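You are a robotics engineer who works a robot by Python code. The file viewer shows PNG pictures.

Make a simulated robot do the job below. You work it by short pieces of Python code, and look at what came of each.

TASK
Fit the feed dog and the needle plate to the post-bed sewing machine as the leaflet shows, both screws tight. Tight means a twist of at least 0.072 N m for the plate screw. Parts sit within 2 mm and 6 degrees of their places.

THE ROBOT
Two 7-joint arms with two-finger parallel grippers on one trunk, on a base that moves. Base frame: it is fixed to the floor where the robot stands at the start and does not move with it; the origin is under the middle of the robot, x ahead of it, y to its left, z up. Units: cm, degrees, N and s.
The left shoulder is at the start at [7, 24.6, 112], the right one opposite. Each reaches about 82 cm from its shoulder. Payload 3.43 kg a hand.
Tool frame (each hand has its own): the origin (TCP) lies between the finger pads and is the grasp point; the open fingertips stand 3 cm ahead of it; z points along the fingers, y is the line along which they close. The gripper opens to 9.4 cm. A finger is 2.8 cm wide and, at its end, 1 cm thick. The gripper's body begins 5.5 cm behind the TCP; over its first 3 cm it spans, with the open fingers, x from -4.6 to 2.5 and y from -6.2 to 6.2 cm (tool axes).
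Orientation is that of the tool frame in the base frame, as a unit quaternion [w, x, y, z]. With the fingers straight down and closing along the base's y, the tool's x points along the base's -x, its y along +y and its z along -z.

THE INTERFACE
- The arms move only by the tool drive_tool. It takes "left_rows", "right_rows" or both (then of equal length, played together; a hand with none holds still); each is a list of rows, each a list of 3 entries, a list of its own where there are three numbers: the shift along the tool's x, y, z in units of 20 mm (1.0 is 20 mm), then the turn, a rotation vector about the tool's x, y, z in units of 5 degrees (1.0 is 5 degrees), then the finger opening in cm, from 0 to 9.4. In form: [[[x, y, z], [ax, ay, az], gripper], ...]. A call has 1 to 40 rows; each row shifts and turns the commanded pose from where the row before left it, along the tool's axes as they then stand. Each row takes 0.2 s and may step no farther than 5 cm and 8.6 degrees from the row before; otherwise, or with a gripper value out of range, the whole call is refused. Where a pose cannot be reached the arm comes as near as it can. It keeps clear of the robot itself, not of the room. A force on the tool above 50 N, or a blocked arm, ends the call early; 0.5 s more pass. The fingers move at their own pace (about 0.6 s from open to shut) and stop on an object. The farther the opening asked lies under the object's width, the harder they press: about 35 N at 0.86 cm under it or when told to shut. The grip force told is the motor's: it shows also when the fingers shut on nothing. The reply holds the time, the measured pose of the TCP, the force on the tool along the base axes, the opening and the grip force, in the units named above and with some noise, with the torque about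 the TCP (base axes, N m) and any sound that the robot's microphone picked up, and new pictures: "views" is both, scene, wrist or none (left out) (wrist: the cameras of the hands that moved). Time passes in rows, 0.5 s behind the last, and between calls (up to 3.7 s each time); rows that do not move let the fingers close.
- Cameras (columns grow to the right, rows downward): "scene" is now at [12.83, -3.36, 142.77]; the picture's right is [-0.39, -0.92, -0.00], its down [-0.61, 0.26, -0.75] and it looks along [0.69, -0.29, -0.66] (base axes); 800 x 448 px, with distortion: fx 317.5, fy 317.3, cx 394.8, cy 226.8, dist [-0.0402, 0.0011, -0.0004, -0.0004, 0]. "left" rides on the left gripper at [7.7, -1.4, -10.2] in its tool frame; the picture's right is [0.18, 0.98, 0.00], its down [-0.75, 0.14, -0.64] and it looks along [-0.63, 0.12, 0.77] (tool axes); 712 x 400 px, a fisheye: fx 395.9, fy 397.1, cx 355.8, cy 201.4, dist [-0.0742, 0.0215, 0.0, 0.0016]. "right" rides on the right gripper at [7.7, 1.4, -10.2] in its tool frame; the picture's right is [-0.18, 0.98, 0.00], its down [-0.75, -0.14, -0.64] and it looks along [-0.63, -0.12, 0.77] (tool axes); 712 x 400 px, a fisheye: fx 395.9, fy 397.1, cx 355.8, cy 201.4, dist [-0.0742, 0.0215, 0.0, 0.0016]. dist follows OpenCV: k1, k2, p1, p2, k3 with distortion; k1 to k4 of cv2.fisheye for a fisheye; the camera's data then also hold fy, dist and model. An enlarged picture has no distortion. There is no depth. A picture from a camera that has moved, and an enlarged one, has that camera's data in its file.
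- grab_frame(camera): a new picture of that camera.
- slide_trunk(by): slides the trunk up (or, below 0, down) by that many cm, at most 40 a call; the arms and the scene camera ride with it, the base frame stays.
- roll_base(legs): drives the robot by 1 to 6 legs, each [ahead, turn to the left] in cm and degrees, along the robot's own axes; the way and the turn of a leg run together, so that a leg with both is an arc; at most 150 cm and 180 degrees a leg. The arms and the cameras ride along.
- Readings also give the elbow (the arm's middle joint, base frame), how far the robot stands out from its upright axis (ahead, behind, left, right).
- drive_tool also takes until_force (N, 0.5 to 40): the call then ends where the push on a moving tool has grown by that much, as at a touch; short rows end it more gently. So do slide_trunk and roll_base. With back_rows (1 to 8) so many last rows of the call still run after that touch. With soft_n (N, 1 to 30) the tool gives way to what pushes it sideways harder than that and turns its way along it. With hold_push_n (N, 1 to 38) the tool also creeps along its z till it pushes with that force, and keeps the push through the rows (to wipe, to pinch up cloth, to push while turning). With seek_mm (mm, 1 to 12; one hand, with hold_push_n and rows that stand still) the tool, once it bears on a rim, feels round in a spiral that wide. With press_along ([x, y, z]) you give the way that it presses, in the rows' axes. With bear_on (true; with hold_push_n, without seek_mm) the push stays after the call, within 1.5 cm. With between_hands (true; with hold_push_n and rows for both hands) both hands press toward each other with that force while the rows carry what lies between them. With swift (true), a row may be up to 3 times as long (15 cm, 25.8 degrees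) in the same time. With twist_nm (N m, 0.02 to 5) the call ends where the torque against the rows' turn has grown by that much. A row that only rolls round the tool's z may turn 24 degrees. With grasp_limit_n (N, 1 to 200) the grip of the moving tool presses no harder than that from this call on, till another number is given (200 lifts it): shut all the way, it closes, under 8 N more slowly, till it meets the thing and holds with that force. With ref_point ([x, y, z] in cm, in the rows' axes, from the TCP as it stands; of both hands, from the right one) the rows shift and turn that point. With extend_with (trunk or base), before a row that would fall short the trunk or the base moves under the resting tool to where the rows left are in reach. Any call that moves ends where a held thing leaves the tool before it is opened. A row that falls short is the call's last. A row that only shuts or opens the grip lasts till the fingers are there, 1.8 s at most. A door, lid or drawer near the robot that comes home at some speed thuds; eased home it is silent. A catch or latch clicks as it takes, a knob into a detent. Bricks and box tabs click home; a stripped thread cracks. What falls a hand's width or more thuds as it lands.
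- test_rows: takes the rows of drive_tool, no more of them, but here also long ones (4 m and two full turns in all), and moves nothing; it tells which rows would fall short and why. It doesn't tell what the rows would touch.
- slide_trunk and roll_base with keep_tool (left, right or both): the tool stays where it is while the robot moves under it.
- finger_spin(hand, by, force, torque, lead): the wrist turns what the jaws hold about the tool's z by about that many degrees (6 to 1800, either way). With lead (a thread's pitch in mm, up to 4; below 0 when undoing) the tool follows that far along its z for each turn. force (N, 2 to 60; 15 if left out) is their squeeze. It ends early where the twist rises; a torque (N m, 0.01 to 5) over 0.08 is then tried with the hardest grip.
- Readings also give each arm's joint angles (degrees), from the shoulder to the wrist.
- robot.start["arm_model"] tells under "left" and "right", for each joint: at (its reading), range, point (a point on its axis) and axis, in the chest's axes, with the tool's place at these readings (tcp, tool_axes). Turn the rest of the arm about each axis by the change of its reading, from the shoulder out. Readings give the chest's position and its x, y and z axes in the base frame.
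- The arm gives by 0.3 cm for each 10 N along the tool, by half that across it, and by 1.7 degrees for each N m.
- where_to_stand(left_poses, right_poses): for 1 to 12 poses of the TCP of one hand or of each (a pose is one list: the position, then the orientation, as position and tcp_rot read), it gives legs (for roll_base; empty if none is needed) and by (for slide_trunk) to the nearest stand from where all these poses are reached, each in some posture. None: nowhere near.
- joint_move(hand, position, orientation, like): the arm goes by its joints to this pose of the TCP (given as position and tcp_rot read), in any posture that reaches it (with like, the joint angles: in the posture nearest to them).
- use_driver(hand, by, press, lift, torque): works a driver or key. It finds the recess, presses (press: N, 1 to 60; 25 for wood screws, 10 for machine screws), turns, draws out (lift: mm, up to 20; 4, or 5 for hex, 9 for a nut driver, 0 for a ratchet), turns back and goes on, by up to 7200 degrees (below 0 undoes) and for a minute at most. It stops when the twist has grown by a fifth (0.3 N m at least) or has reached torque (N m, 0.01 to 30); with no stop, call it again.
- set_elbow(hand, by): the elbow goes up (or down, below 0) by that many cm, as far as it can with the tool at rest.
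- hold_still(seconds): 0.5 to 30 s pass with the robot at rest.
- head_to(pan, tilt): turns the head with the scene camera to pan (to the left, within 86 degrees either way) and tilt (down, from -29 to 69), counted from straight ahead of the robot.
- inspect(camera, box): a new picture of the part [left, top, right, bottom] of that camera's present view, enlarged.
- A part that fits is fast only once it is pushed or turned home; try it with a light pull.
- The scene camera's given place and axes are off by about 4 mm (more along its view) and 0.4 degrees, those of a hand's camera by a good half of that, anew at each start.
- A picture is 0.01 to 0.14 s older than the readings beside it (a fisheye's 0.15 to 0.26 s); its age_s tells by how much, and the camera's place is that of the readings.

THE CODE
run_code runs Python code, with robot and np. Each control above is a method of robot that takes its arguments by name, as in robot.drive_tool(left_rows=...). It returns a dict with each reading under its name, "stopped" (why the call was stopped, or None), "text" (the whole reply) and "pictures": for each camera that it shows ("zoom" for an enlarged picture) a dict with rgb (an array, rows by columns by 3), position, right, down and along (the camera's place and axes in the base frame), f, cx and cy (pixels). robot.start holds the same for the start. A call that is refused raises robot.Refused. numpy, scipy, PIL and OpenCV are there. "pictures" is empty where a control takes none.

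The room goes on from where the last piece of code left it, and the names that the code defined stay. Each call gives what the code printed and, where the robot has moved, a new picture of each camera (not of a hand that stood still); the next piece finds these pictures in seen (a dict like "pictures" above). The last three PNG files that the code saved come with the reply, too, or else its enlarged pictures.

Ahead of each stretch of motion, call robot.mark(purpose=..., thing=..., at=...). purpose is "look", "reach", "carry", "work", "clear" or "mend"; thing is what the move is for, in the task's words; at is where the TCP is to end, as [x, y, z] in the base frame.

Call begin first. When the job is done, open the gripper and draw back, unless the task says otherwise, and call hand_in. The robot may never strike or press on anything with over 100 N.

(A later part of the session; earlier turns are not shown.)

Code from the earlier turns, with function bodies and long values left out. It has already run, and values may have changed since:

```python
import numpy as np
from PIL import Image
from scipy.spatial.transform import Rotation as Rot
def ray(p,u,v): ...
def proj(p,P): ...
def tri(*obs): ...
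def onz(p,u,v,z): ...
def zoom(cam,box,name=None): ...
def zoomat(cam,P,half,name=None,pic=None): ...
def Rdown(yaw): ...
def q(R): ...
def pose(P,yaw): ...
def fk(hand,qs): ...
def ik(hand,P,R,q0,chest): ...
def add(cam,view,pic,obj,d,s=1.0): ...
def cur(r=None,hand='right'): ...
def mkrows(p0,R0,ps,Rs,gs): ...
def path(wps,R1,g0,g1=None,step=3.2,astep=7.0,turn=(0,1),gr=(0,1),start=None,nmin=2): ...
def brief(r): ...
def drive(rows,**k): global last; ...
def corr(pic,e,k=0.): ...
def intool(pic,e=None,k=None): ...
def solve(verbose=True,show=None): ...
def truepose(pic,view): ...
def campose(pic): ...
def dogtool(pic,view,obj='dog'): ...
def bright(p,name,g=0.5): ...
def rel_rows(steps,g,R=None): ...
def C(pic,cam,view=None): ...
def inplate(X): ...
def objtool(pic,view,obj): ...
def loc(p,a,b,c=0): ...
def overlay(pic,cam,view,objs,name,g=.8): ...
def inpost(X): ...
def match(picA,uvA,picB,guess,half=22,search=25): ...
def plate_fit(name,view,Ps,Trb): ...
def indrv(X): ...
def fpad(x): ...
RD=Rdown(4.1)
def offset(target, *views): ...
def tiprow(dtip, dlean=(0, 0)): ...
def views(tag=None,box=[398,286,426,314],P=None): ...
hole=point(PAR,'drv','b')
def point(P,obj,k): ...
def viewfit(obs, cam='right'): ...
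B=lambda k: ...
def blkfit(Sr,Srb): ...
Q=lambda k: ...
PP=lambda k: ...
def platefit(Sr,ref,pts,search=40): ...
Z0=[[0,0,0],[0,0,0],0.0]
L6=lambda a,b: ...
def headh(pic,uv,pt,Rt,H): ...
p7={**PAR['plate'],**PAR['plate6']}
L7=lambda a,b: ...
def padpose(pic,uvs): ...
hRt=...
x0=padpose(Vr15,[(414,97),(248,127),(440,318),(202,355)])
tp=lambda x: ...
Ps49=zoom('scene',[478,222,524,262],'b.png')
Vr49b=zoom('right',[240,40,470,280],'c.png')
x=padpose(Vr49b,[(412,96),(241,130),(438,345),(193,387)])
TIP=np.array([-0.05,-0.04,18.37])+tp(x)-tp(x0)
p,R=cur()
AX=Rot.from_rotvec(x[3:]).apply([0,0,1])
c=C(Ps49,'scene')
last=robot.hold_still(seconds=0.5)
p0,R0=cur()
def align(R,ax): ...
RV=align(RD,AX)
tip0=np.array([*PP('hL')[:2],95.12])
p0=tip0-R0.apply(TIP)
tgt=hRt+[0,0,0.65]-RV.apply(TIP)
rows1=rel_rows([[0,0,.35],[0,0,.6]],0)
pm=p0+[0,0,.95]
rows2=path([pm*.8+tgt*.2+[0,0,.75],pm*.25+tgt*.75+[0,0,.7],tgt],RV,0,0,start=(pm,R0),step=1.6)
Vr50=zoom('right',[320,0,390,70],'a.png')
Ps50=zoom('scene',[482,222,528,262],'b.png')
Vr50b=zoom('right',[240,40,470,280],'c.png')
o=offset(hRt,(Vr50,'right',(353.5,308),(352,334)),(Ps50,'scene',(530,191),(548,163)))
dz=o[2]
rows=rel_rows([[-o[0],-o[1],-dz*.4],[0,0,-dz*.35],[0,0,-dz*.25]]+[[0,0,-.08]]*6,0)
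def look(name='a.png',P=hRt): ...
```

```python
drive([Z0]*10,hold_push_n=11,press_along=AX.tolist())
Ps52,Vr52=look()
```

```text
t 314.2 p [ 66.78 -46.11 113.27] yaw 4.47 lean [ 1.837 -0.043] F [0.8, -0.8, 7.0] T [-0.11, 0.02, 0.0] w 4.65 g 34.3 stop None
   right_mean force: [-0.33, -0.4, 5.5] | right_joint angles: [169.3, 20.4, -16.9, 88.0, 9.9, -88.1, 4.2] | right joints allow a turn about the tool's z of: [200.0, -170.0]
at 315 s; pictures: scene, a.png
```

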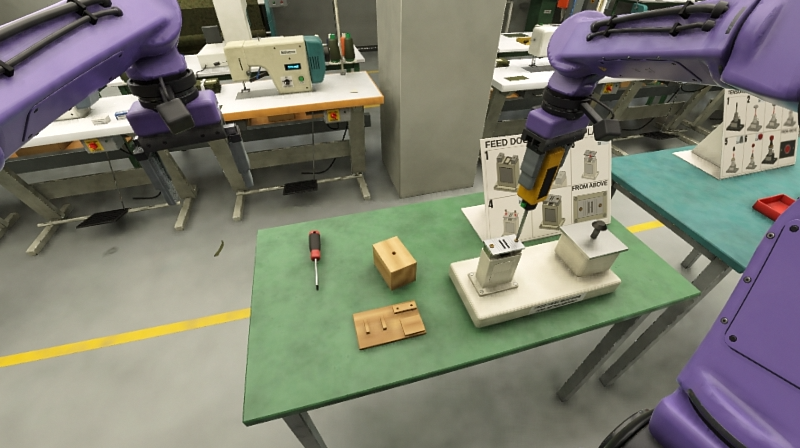

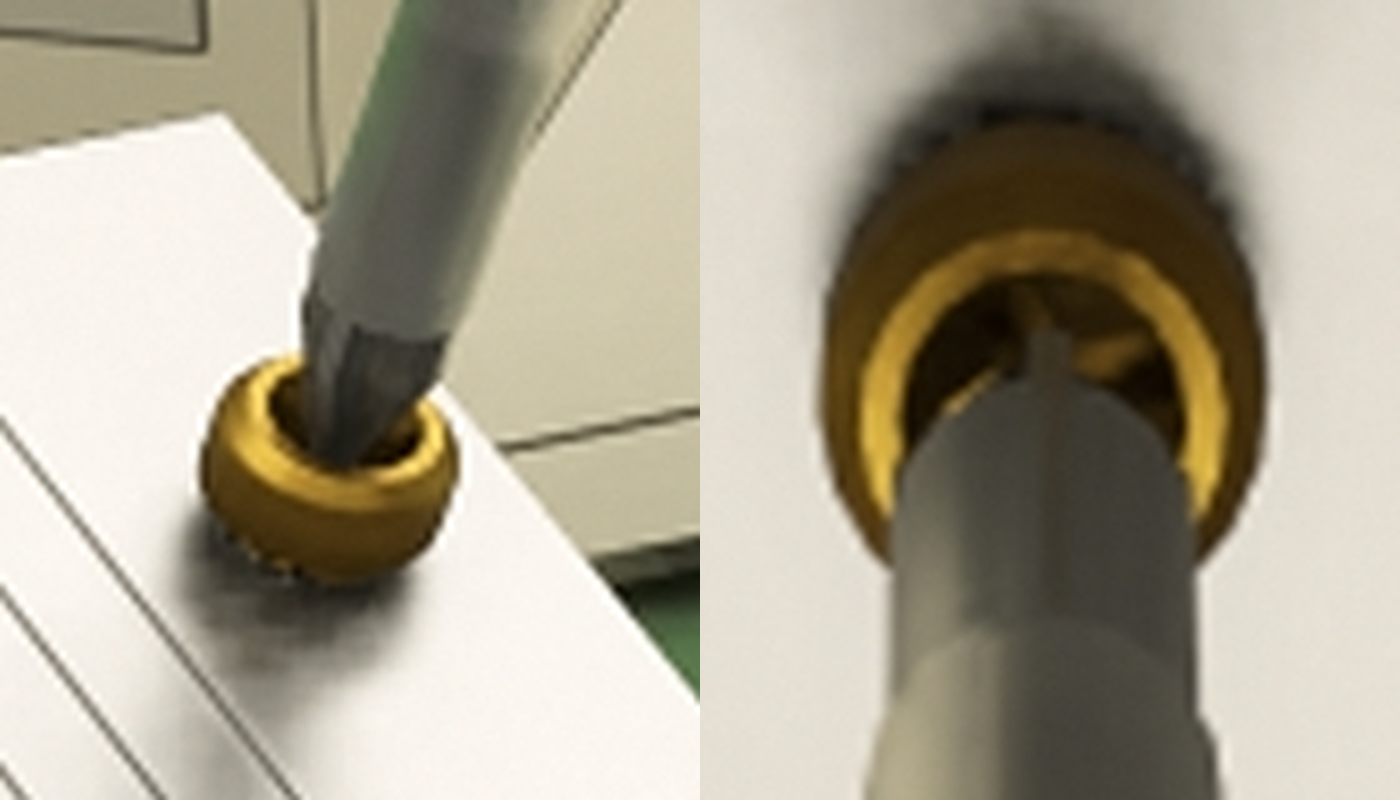

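```python
drive([Z0]*18,hold_push_n=11,press_along=AX.tolist())
Ps53,Vr53=look()
```

```text
t 321.7 p [ 66.78 -45.86 112.82] yaw 4.69 lean [ 2.194 -0.369] F [-0.3, 0.0, 11.2] T [-0.06, -0.04, 0.05] w 4.65 g 34.2 stop None
   right_mean force: [0.53, -0.47, 7.22] | right_joint angles: [169.6, 20.3, -16.9, 89.0, 9.2, -86.8, 3.7] | right joints allow a turn about the tool's z of: [200.0, -170.0]
at 323 s; pictures: scene, right, a.png
```

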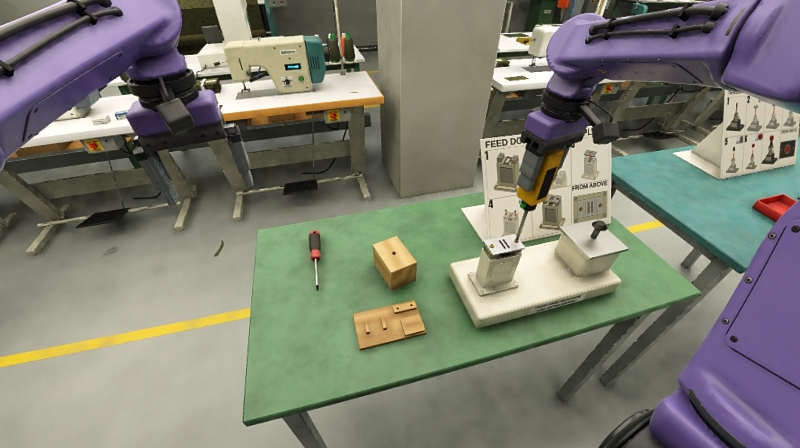

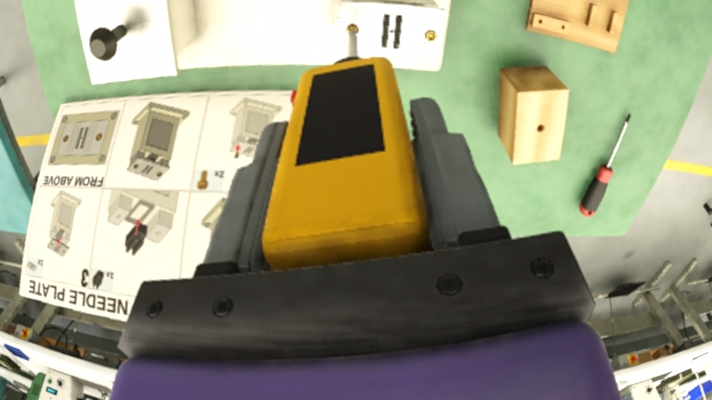

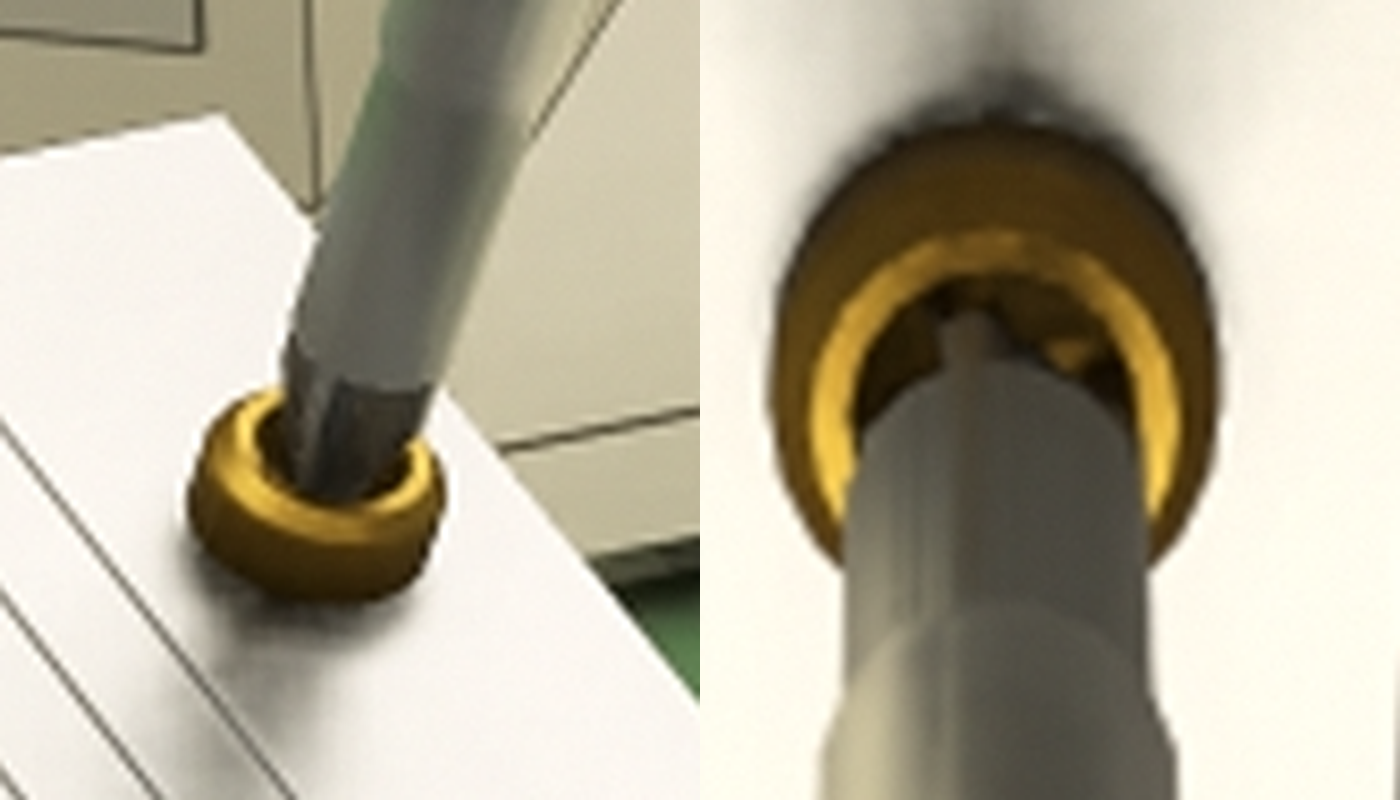

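```python
for i in range(2):
    last=robot.hold_still(seconds=0.5);brief(last)
Ps54,Vr54=look()
c=C(Ps54,'scene');u,v=proj(c,hRt)[0];print('crop origin',int(u)-70,int(v)-80)
for h in (.4,.45,.5,.7): print(h,(proj(c,np.array([*PP('hR')[:2],p7['z']+h]))[0]-[int(u)-70,int(v)-80])*5,proj(c,np.array([*PP('hL')[:2],p7['z']+h]))[0])
Image.fromarray(Ps54['rgb']).crop((130,100,660,400)).resize((1590,900),Image.LANCZOS).save('b.png')
```

```text
t 325.4 p [ 66.78 -45.86 112.86] yaw 5.50 lean [1.939 0.208] F [0.3, 1.0, -1.2] T [0.03, 0.11, 0.0] w 4.63 g 33.9 stop None
   right_mean force: [-0.55, -0.01, -1.16] | right_joint angles: [169.5, 20.7, -16.8, 88.6, 9.4, -87.4, 3.2]
t 325.9 p [ 66.78 -45.85 112.86] yaw 5.50 lean [2.059 0.099] F [-0.6, 0.7, -1.3] T [0.07, 0.14, -0.02] w 4.63 g 33.9 stop None
   right_mean force: [-0.47, 0.18, -1.61] | right_joint angles: [169.5, 20.7, -16.8, 88.6, 9.4, -87.4, 3.2]
crop origin 463 112
0.4 [330.108 460.485] [253.092 260.139]
0.45 [333.419 451.035] [253.627 258.245]
0.5 [336.733 441.576] [254.162 256.35 ]
0.7 [350.02  403.644] [256.31  248.748]
at 326 s; pictures: scene, a.png, b.png
```

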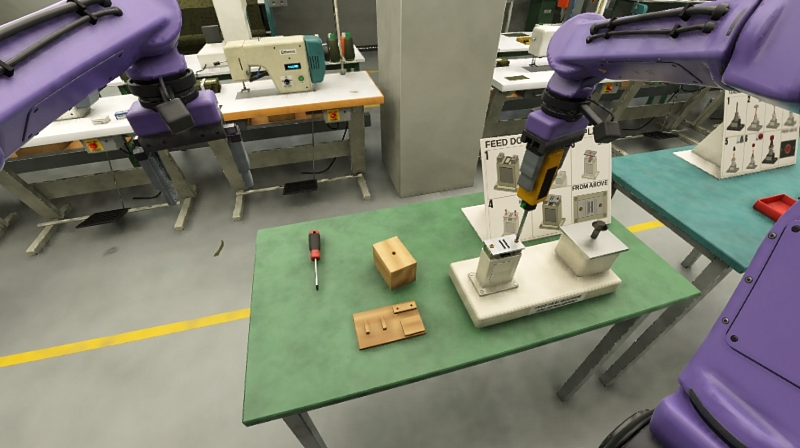

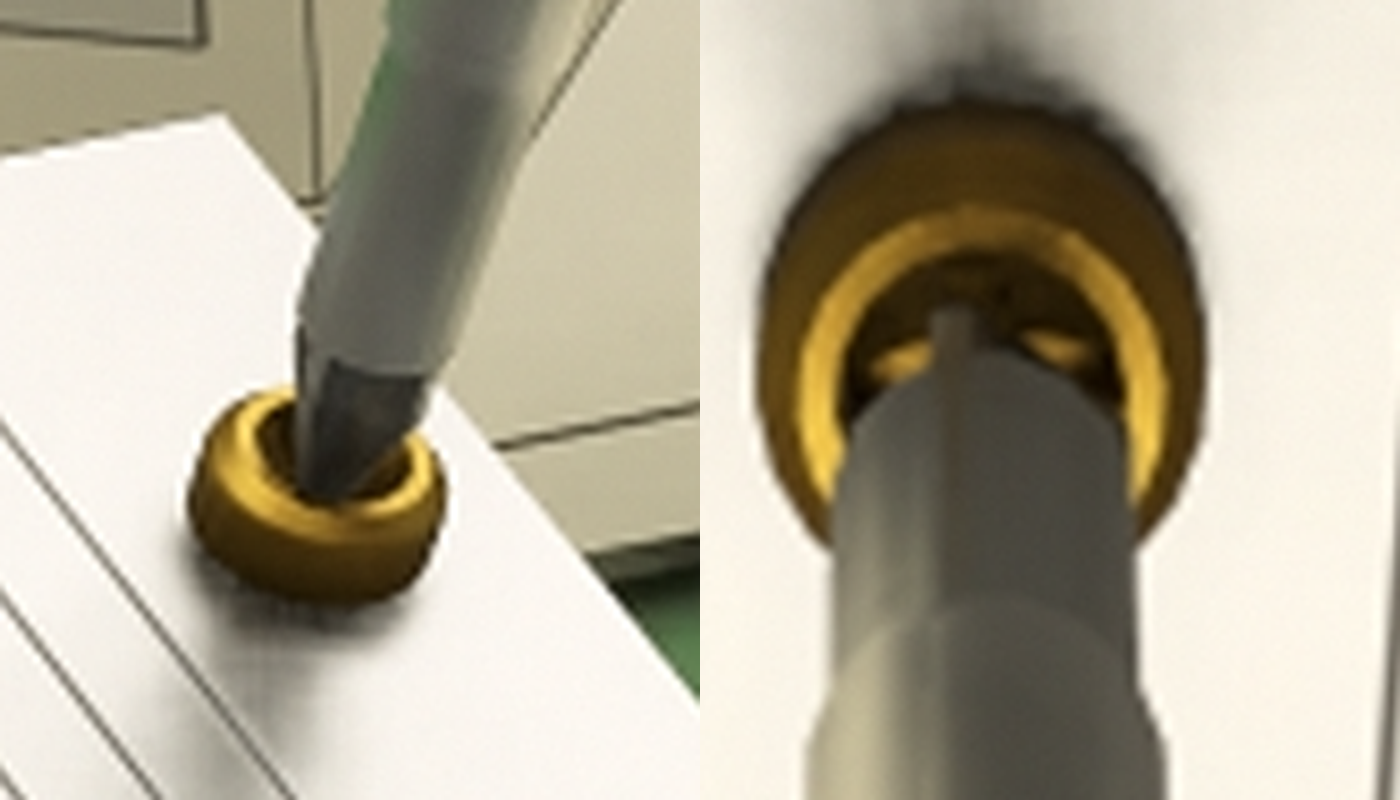

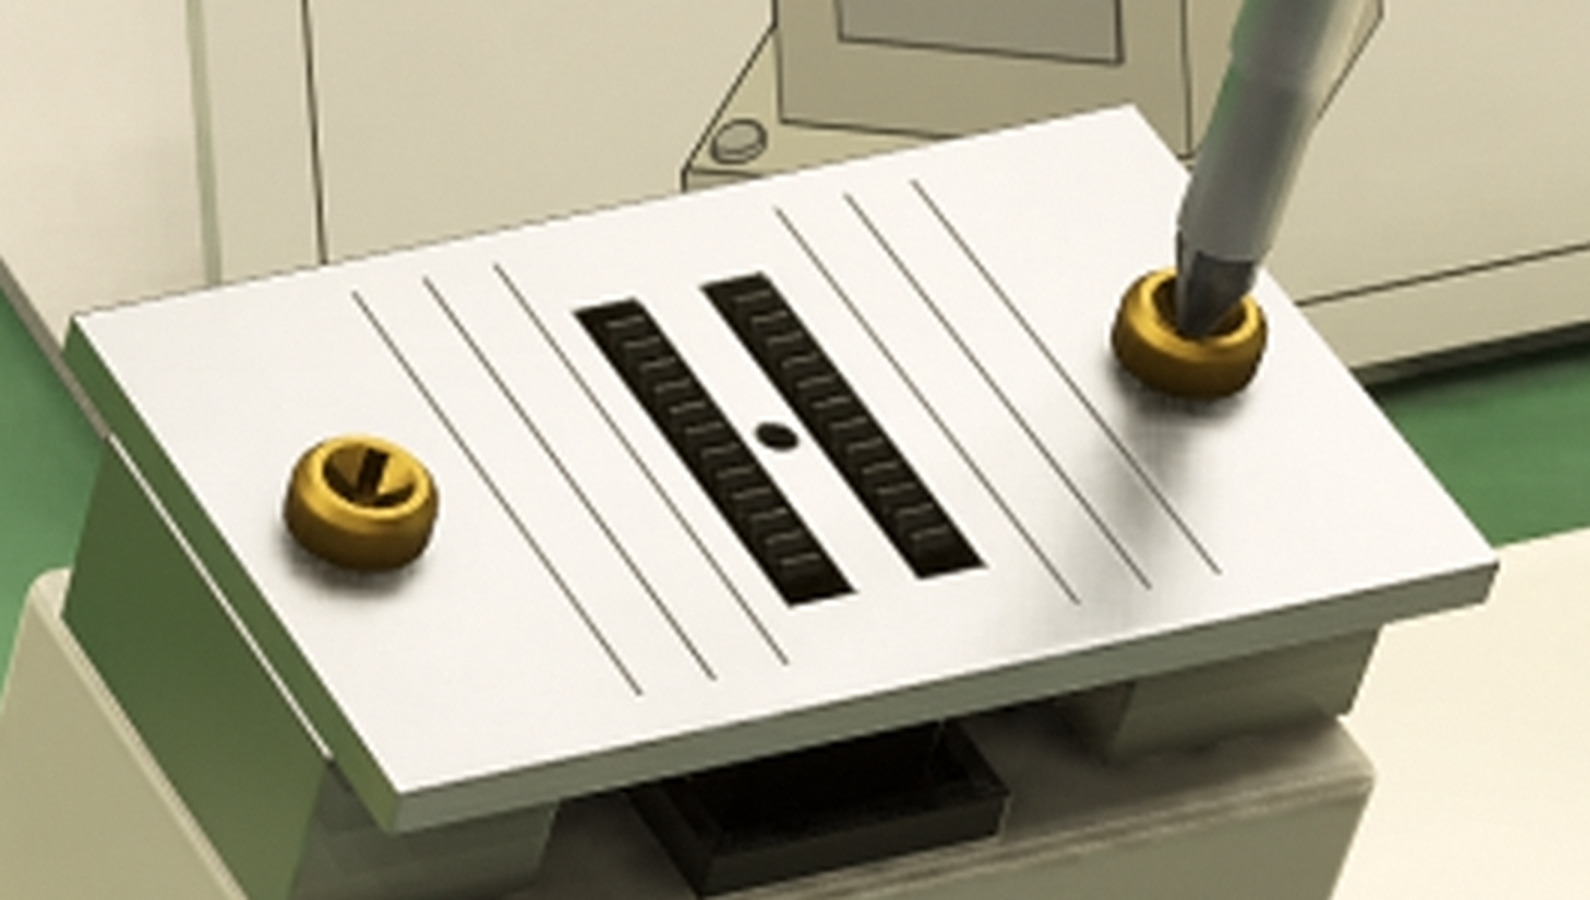

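```python
Vr54b=zoom('right',[240,40,470,280],'c.png')
uvs=[match(Vr50b,uv,Vr54b,uv,10,40) for uv in [(412,96),(241,130),(438,345),(193,387)]];print(uvs)
x=padpose(Vr54b,[m for m,s in uvs])
TIP=np.array([-0.05,-0.04,18.37])+tp(x)-tp(x0);AX=Rot.from_rotvec(x[3:]).apply([0,0,1])
p,R=cur();print(TIP,'tip',p+R.apply(TIP),'driver lean',np.degrees(R.apply(AX)[:2]))
```

```text
[((np.float64(410.78872664272785), np.float64(98.29506540298462)), 0.9953598976135254), ((np.float64(237.8620298653841), np.float64(131.32122004032135)), 0.9942626953125), ((np.float64(440.58641174435616), np.float64(353.77180387079716)), 0.9925916790962219), ((np.float64(191.83226142823696), np.float64(394.8553857803345)), 0.9974209070205688)]
axis point [ 0.066  0.051 -0.78 ] rot [ 0.243  2.124 -0.689] tip [ 0.751 -0.031 17.707] [ 0.4 -0.2 -0.5  0.3 -0.2  0.2  0.2 -0.2]
[ 0.674 -0.063 17.726] tip [ 66.753 -45.947  95.121] driver lean [-0.029 -0.359]
at 326 s; pictures: c.png
```

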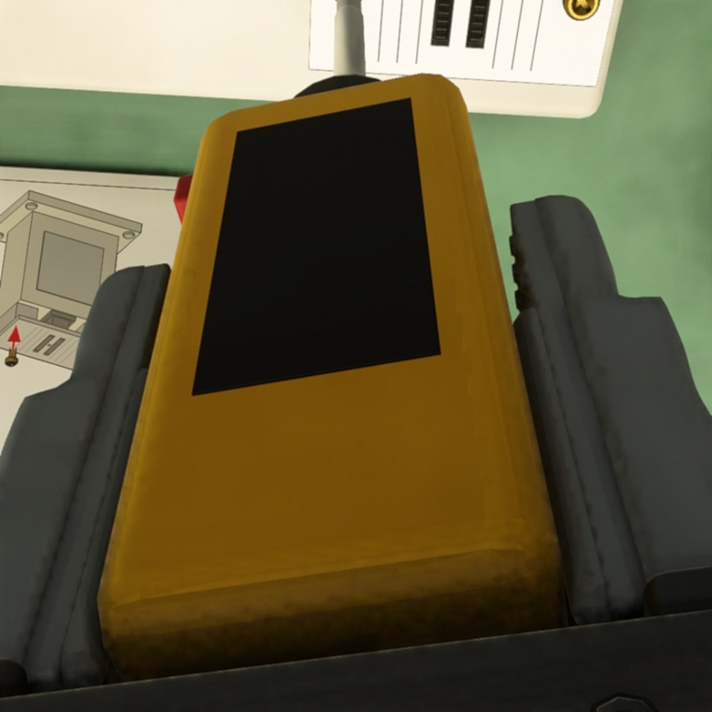

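```python
robot.mark(purpose='work',thing='plate screw',at=[66.75,-45.9,112.7])
drive([[[0,0,0],[0,0,0.01],0.0]]*14,hold_push_n=11,press_along=AX.tolist(),twist_nm=0.11)
Ps55,Vr55=look()
drive(rel_rows([[0,0,.35],[0,0,.35]],0))
Ps56,Vr56=look('b.png')
```

```text
t 329.2 p [ 66.91 -45.91 112.65] yaw 5.27 lean [ 2.185 -0.129] F [0.1, 0.5, 6.7] T [-0.06, -0.07, 0.44] w 4.64 g 34.2 stop None
   right_joint angles: [169.5, 20.5, -16.9, 89.1, 9.0, -86.4, 3.0] | right joints allow a turn about the tool's z of: [200.0, -170.0]
t 331.0 p [ 66.86 -46.02 112.71] yaw 4.93 lean [2.284 0.213] F [0.7, 0.8, -8.2] T [0.07, -0.2, 0.03] w 4.64 g 34.7 stop None
   right_joint angles: [169.7, 20.6, -17.0, 89.0, 9.4, -86.7, 3.4] | right joints allow a turn about the tool's z of: [200.0, -170.0]
at 331 s; pictures: scene, a.png, b.png
```

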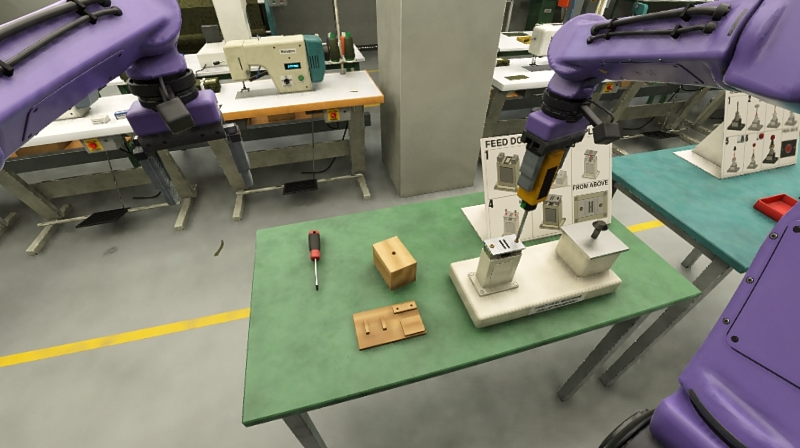

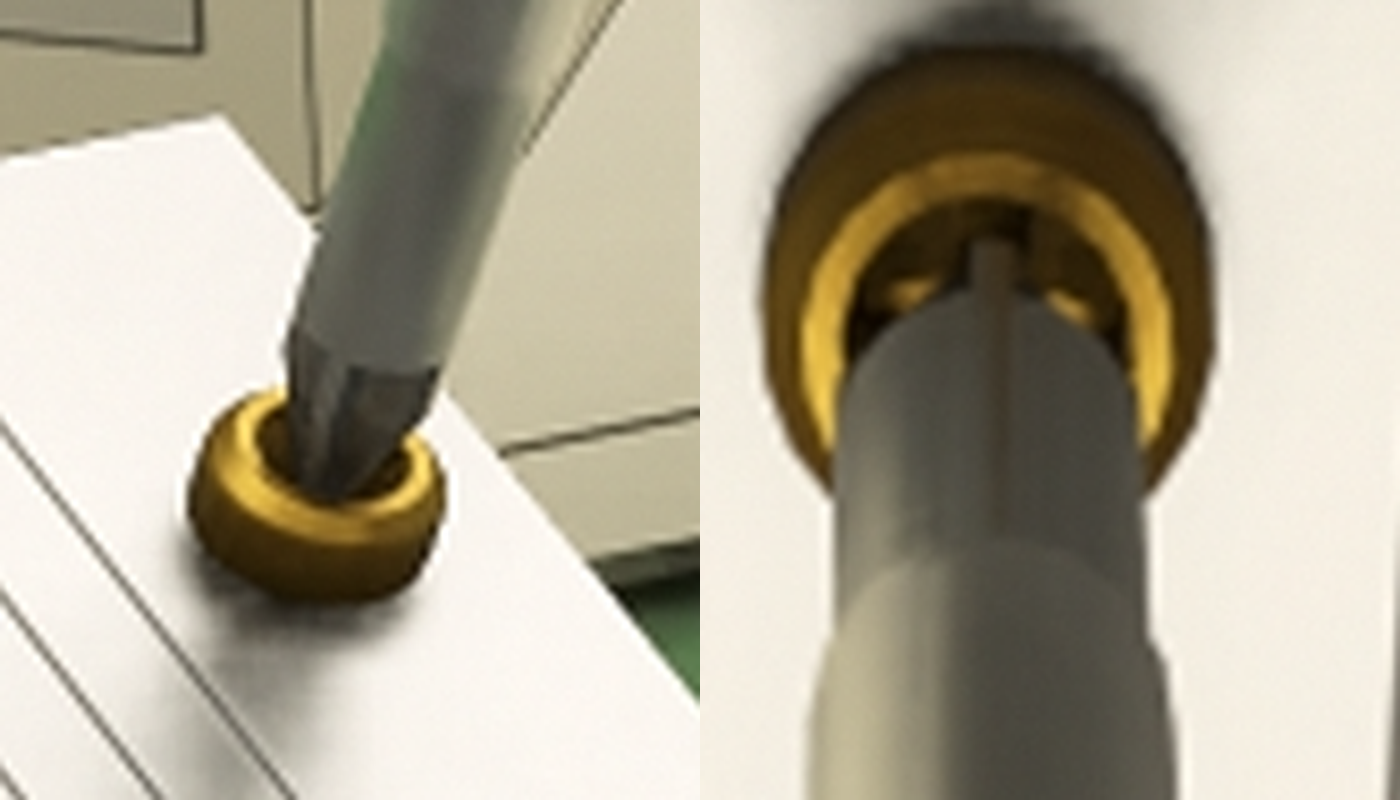

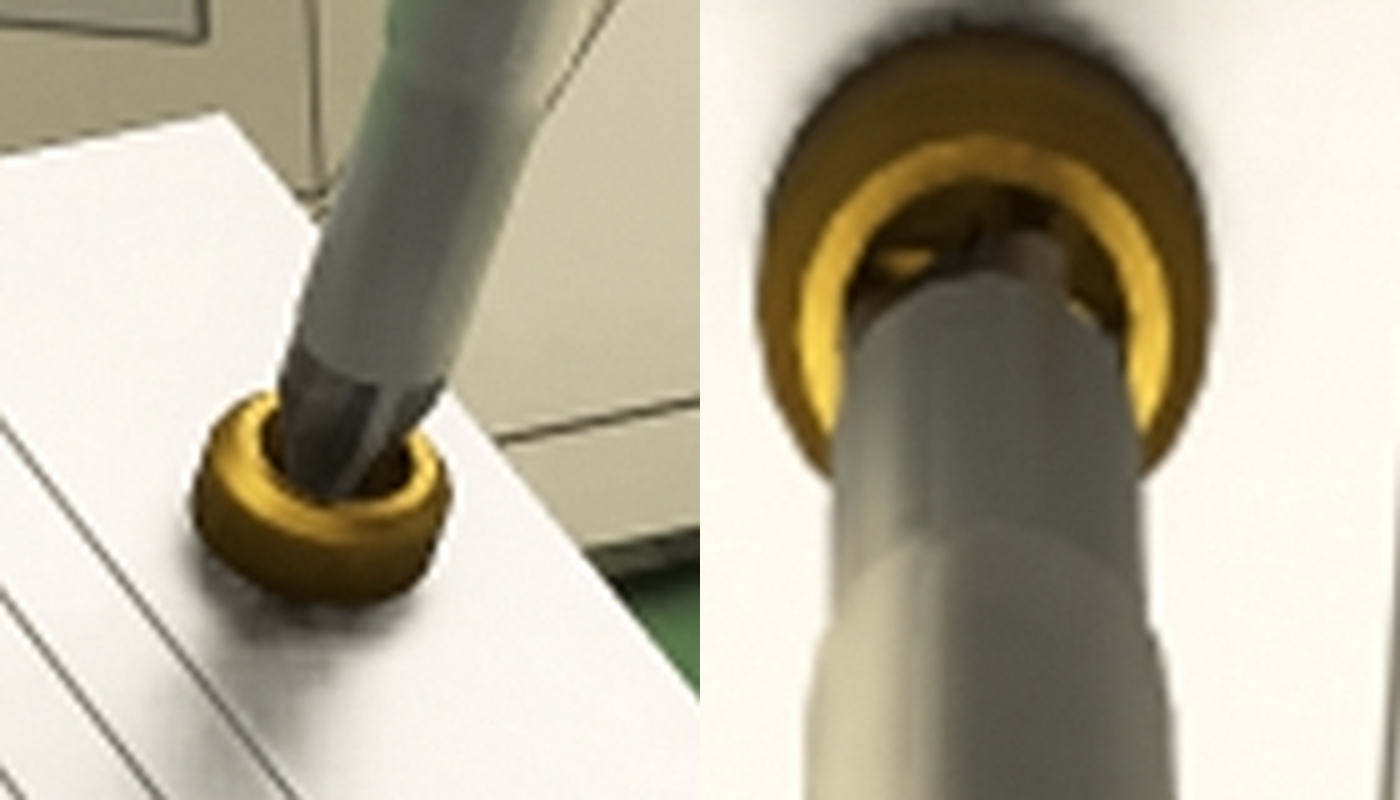

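```python
last=robot.hold_still(seconds=0.5);brief(last)
Ps57,Vr57=look()
```

```text
t 331.5 p [ 66.9  -46.12 112.92] yaw 4.93 lean [2.17  0.208] F [-0.7, -0.2, -2.7] T [0.0, 0.0, -0.03] w 4.64 g 34.6 stop None
   right_mean force: [0.47, 0.49, -7.76] | right_joint angles: [169.6, 20.4, -16.9, 88.8, 9.5, -87.0, 3.6]
at 332 s; pictures: scene, a.png
```

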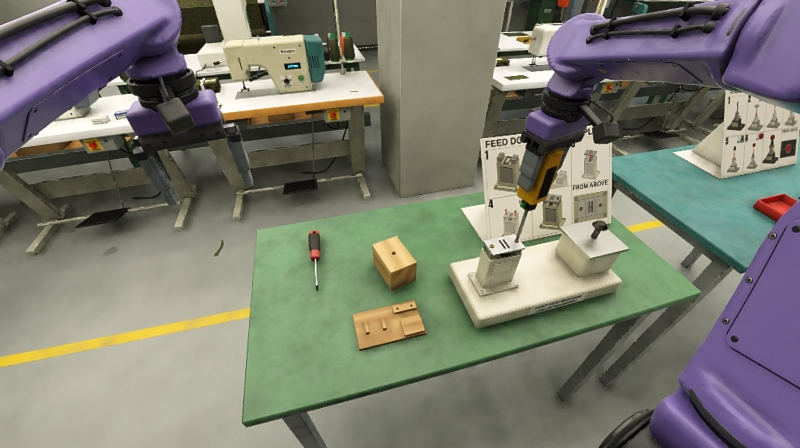

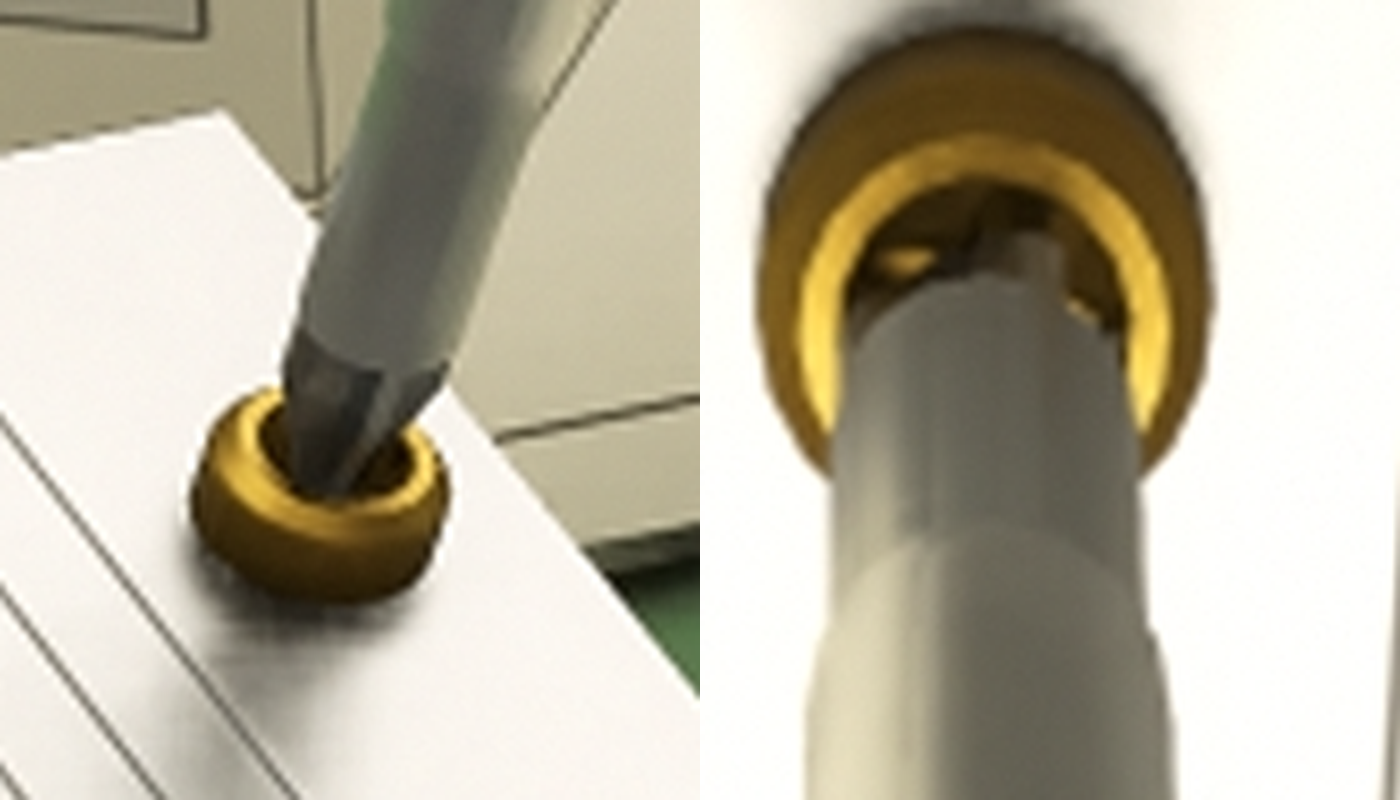

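```python
Vr57b=zoom('right',[240,40,470,280])
uvs=[match(Vr50b,uv,Vr57b,uv,10,40) for uv in [(412,96),(241,130),(438,345),(193,387)]];print([round(s,2) for m,s in uvs])
x=padpose(Vr57b,[m for m,s in uvs])
TIP=np.array([-0.05,-0.04,18.37])+tp(x)-tp(x0);AX=Rot.from_rotvec(x[3:]).apply([0,0,1])
p0,R0=cur();print(TIP,'tip',p0+R0.apply(TIP),'driver lean',np.degrees(R0.apply(AX)[:2]))
RV=align(RD,AX);hole2=hole+[0.0,-0.1,0]
tgt=hole2+[0,0,0.7]-RV.apply(TIP)
rows1=rel_rows([[0,0,.6],[0,0,1.2]],0)
rows2=path([[69,-43.3,116.3],[77,-33,115],[82.4,-25.6,109],[tgt[0]-.03,tgt[1]-.04,tgt[2]+1.8],tgt],RV,0,0,start=(p0+[0,0,1.8],R0),step=2.8)
print(tgt,len(rows2),robot.test_rows(right_rows=rows1+rows2)['text'])
p,R=p0+[0,0,1.8],R0
for rw in rows2:
    p=p+R.apply(np.array(rw[0])*2);R=R*Rot.from_rotvec(np.radians(np.array(rw[1])*5));print(p+R.apply(TIP))
```

```text
[1.0, 0.99, 0.99, 1.0]
axis point [ 0.076  0.055 -0.889] rot [ 0.136  2.646 -0.882] tip [ 0.93   0.004 17.591] [ 0.4 -0.3 -0.4  0.3 -0.1  0.2  0.2 -0.2]
[ 0.853 -0.028 17.61 ] tip [ 66.72  -46.157  95.29 ] driver lean [-0.452 -0.175]
[ 83.09  -24.544 103.28 ] 17 every row is in reach
[ 67.299 -45.376  97.687]
[ 68.074 -44.338  98.385]
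[ 69.046 -43.055  98.669]
[ 70.227 -41.527  98.619]
[ 71.591 -39.788  98.489]
[ 73.083 -37.899  98.271]
[ 74.63  -35.936  97.967]
[ 76.144 -33.988  97.589]
[ 77.574 -32.099  97.087]
[ 79.048 -30.124  96.088]
[ 80.423 -28.261  94.703]
[ 81.533 -26.734  93.137]
[ 82.267 -25.692  91.574]
[ 82.705 -25.033  89.903]
[ 82.967 -24.633  88.154]
[ 83.033 -24.545  86.737]
[ 83.049 -24.527  85.649]
at 332 s; pictures: scene, 330_zoom.png
```

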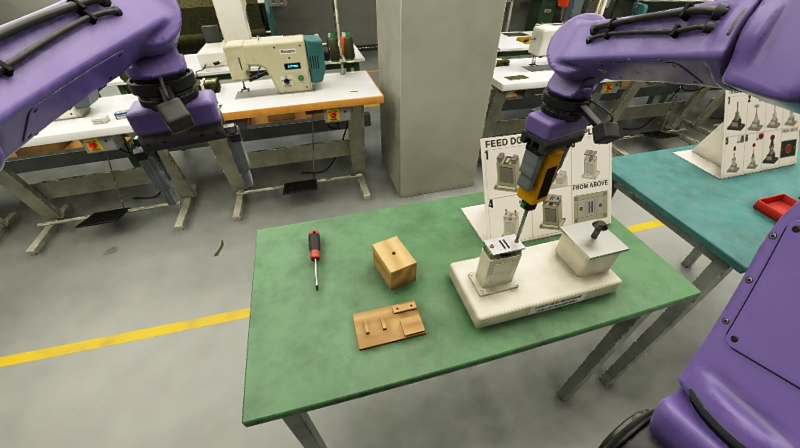

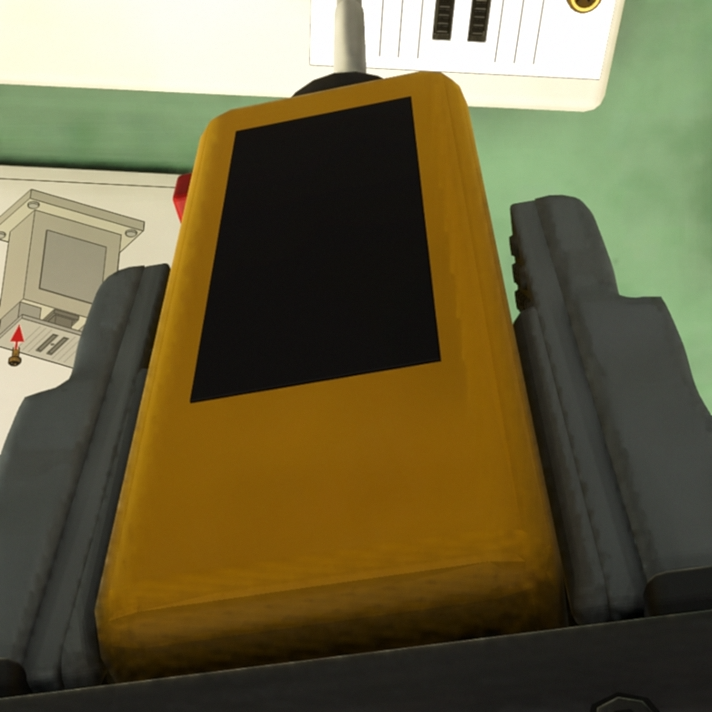

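```python
robot.mark(purpose='carry',thing='electric driver',at=[83.09,-24.54,96.2])
drive(rows1+rows2+[Z0,Z0])
Vr58=zoom('right',[315,5,385,75],'a.png')
Vs58=zoom('scene',[380,222,408,258],'b.png')
Vl58=zoom('left',[65,0,135,70],'c.png')
print(proj(intool(Vr58),TIP))
```

```text
t 336.0 p [ 83.13 -24.5  103.3 ] yaw 3.90 lean [2.634 0.09 ] F [-0.5, 0.7, -4.2] T [0.02, 0.0, -0.02] w 4.64 g 34.7 stop None
   right_mean force: [0.48, -0.06, -3.49] | right_joint angles: [135.0, 0.0, 0.2, 63.8, 23.2, -81.4, 19.7] | right joints allow a turn about the tool's z of: [160.0, -230.0]
[[374.52  271.744]]
at 336 s; pictures: scene, right, a.png, b.png, c.png
```

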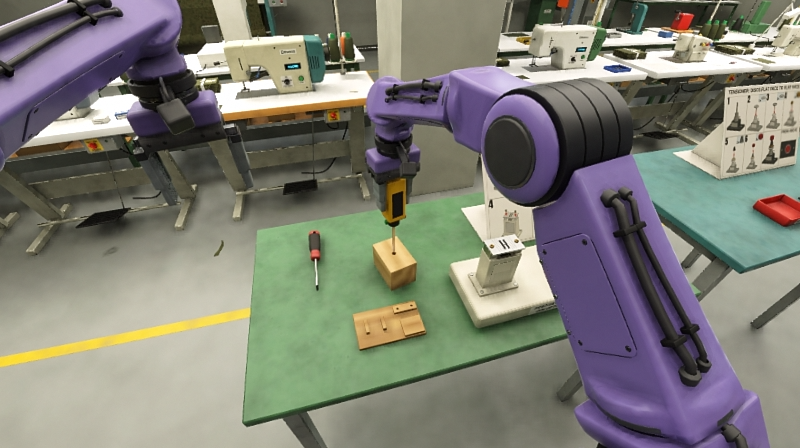

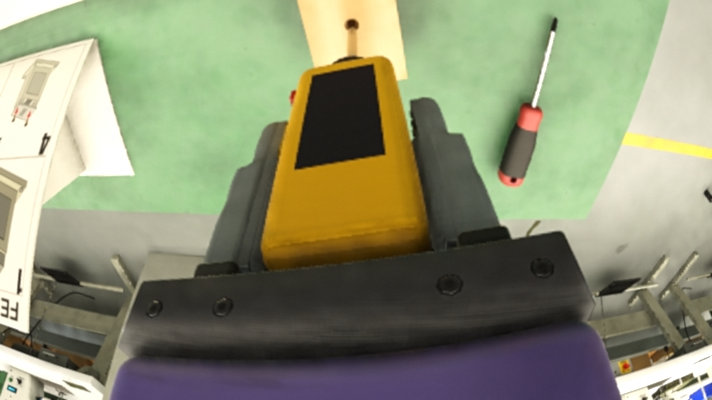

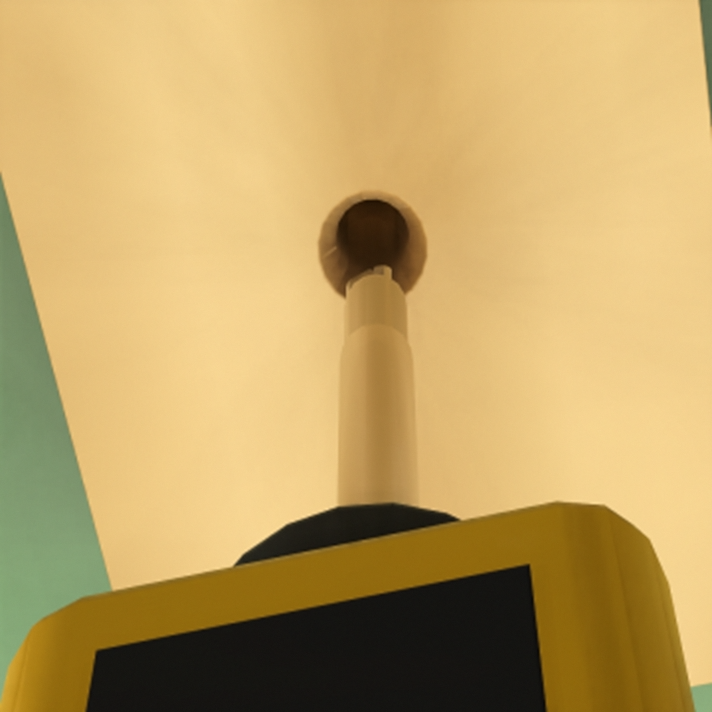

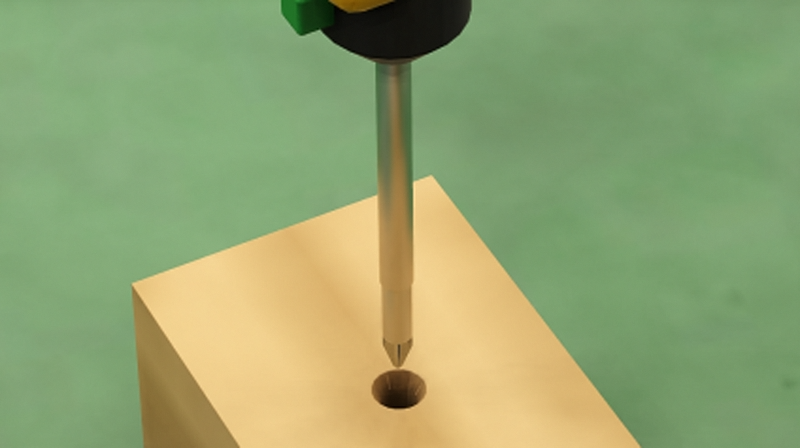

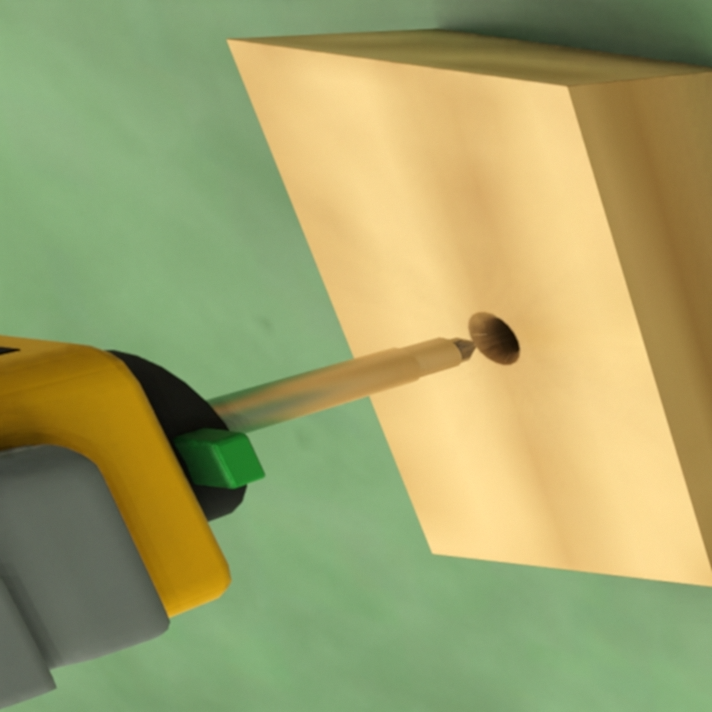

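```python
o=offset(hole2,(Vr58,'right',(372,245),(375,276)),(Vs58,'scene',(399,389),(398,366)),(Vl58,'left',(494,338),(474,347)))
tot=o[2]+6.42
rows=rel_rows([[-o[0]*.8,-o[1]*.8,-0.3],[0,0,-.6],[0,0,-1.1],[0,0,-1.4],[0,0,-1.4],[0,0,-1.2],[0,0,-(tot-6.0-.4)],[0,0,-.2],[0,0,-.15],[0,0,-.1],[0,0,-.08]],0)
drive(rows+[Z0],until_force=3)
Vs59=zoom('scene',[365,192,425,292],'b.png')
```

```text
right target predicted [362.284 259.573] seen (372, 245)
scene target predicted [397.629 386.744] seen (399, 389)
left target predicted [479.574 334.386] seen (494, 338)
offset [0.07  0.01  0.698] res [-1.351 -1.304 -1.013 -3.359  2.695 -0.346]
t 337.8 p [ 83.1  -24.7  101.29] yaw 3.67 lean [2.52  0.081] F [0.6, -0.2, -3.5] T [0.01, -0.01, -0.01] w 4.64 g 34.5 stop stopped in row 4 (right hand): the force on the tool changed by as much as was asked; the commanded pose now lies on the row's line, as far along as the tool got
   right_joint angles: [133.9, 0.0, 0.0, 65.2, 22.3, -78.3, 18.5] | right joints allow a turn about the tool's z of: [160.0, -230.0] | stopped in row 4 (right hand): the force on the tool changed by as much as was asked; the commanded pose now lies on the row's line, as far along as the tool got
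at 338 s; pictures: scene, right, b.png
```

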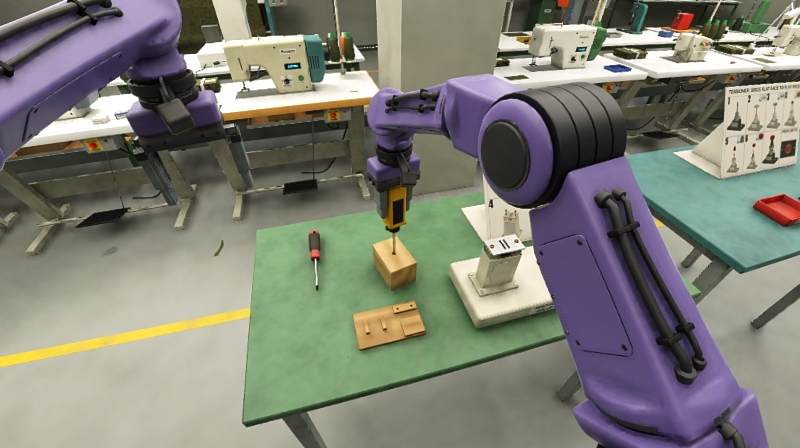

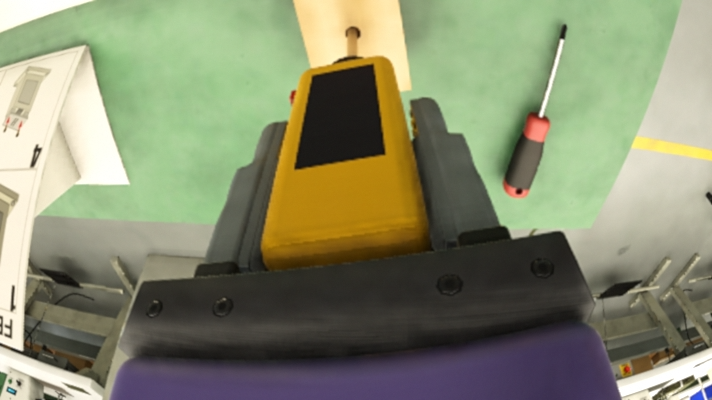

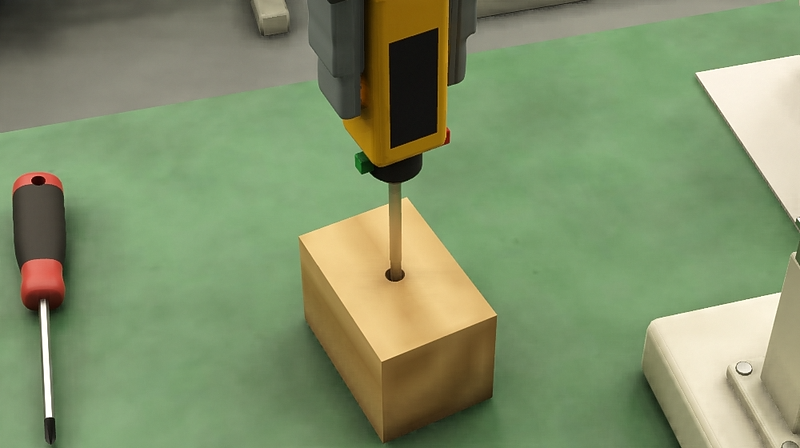

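```python
rem=tot-2.0
rows=rel_rows([[0,0.05,-.6],[0,0.03,-1.0],[0,0,-1.2],[0,0,-1.1],[0,0,-(rem-3.9-.45)],[0,0,-.22],[0,0,-.15],[0,0,-.1],[0,0,-.08]],0)
drive(rows+[Z0],until_force=5)
Vs60=zoom('scene',[365,192,425,292],'b.png')
```

```text
t 340.8 p [ 83.19 -24.52  96.28] yaw 3.55 lean [2.52  0.078] F [0.8, -0.5, -3.4] T [-0.06, -0.06, -0.02] w 4.64 g 34.0 stop None
   right_joint angles: [130.0, -0.5, -0.3, 67.5, 20.0, -70.4, 15.6] | right joints allow a turn about the tool's z of: [170.0, -220.0]
at 341 s; pictures: scene, right, b.png
```

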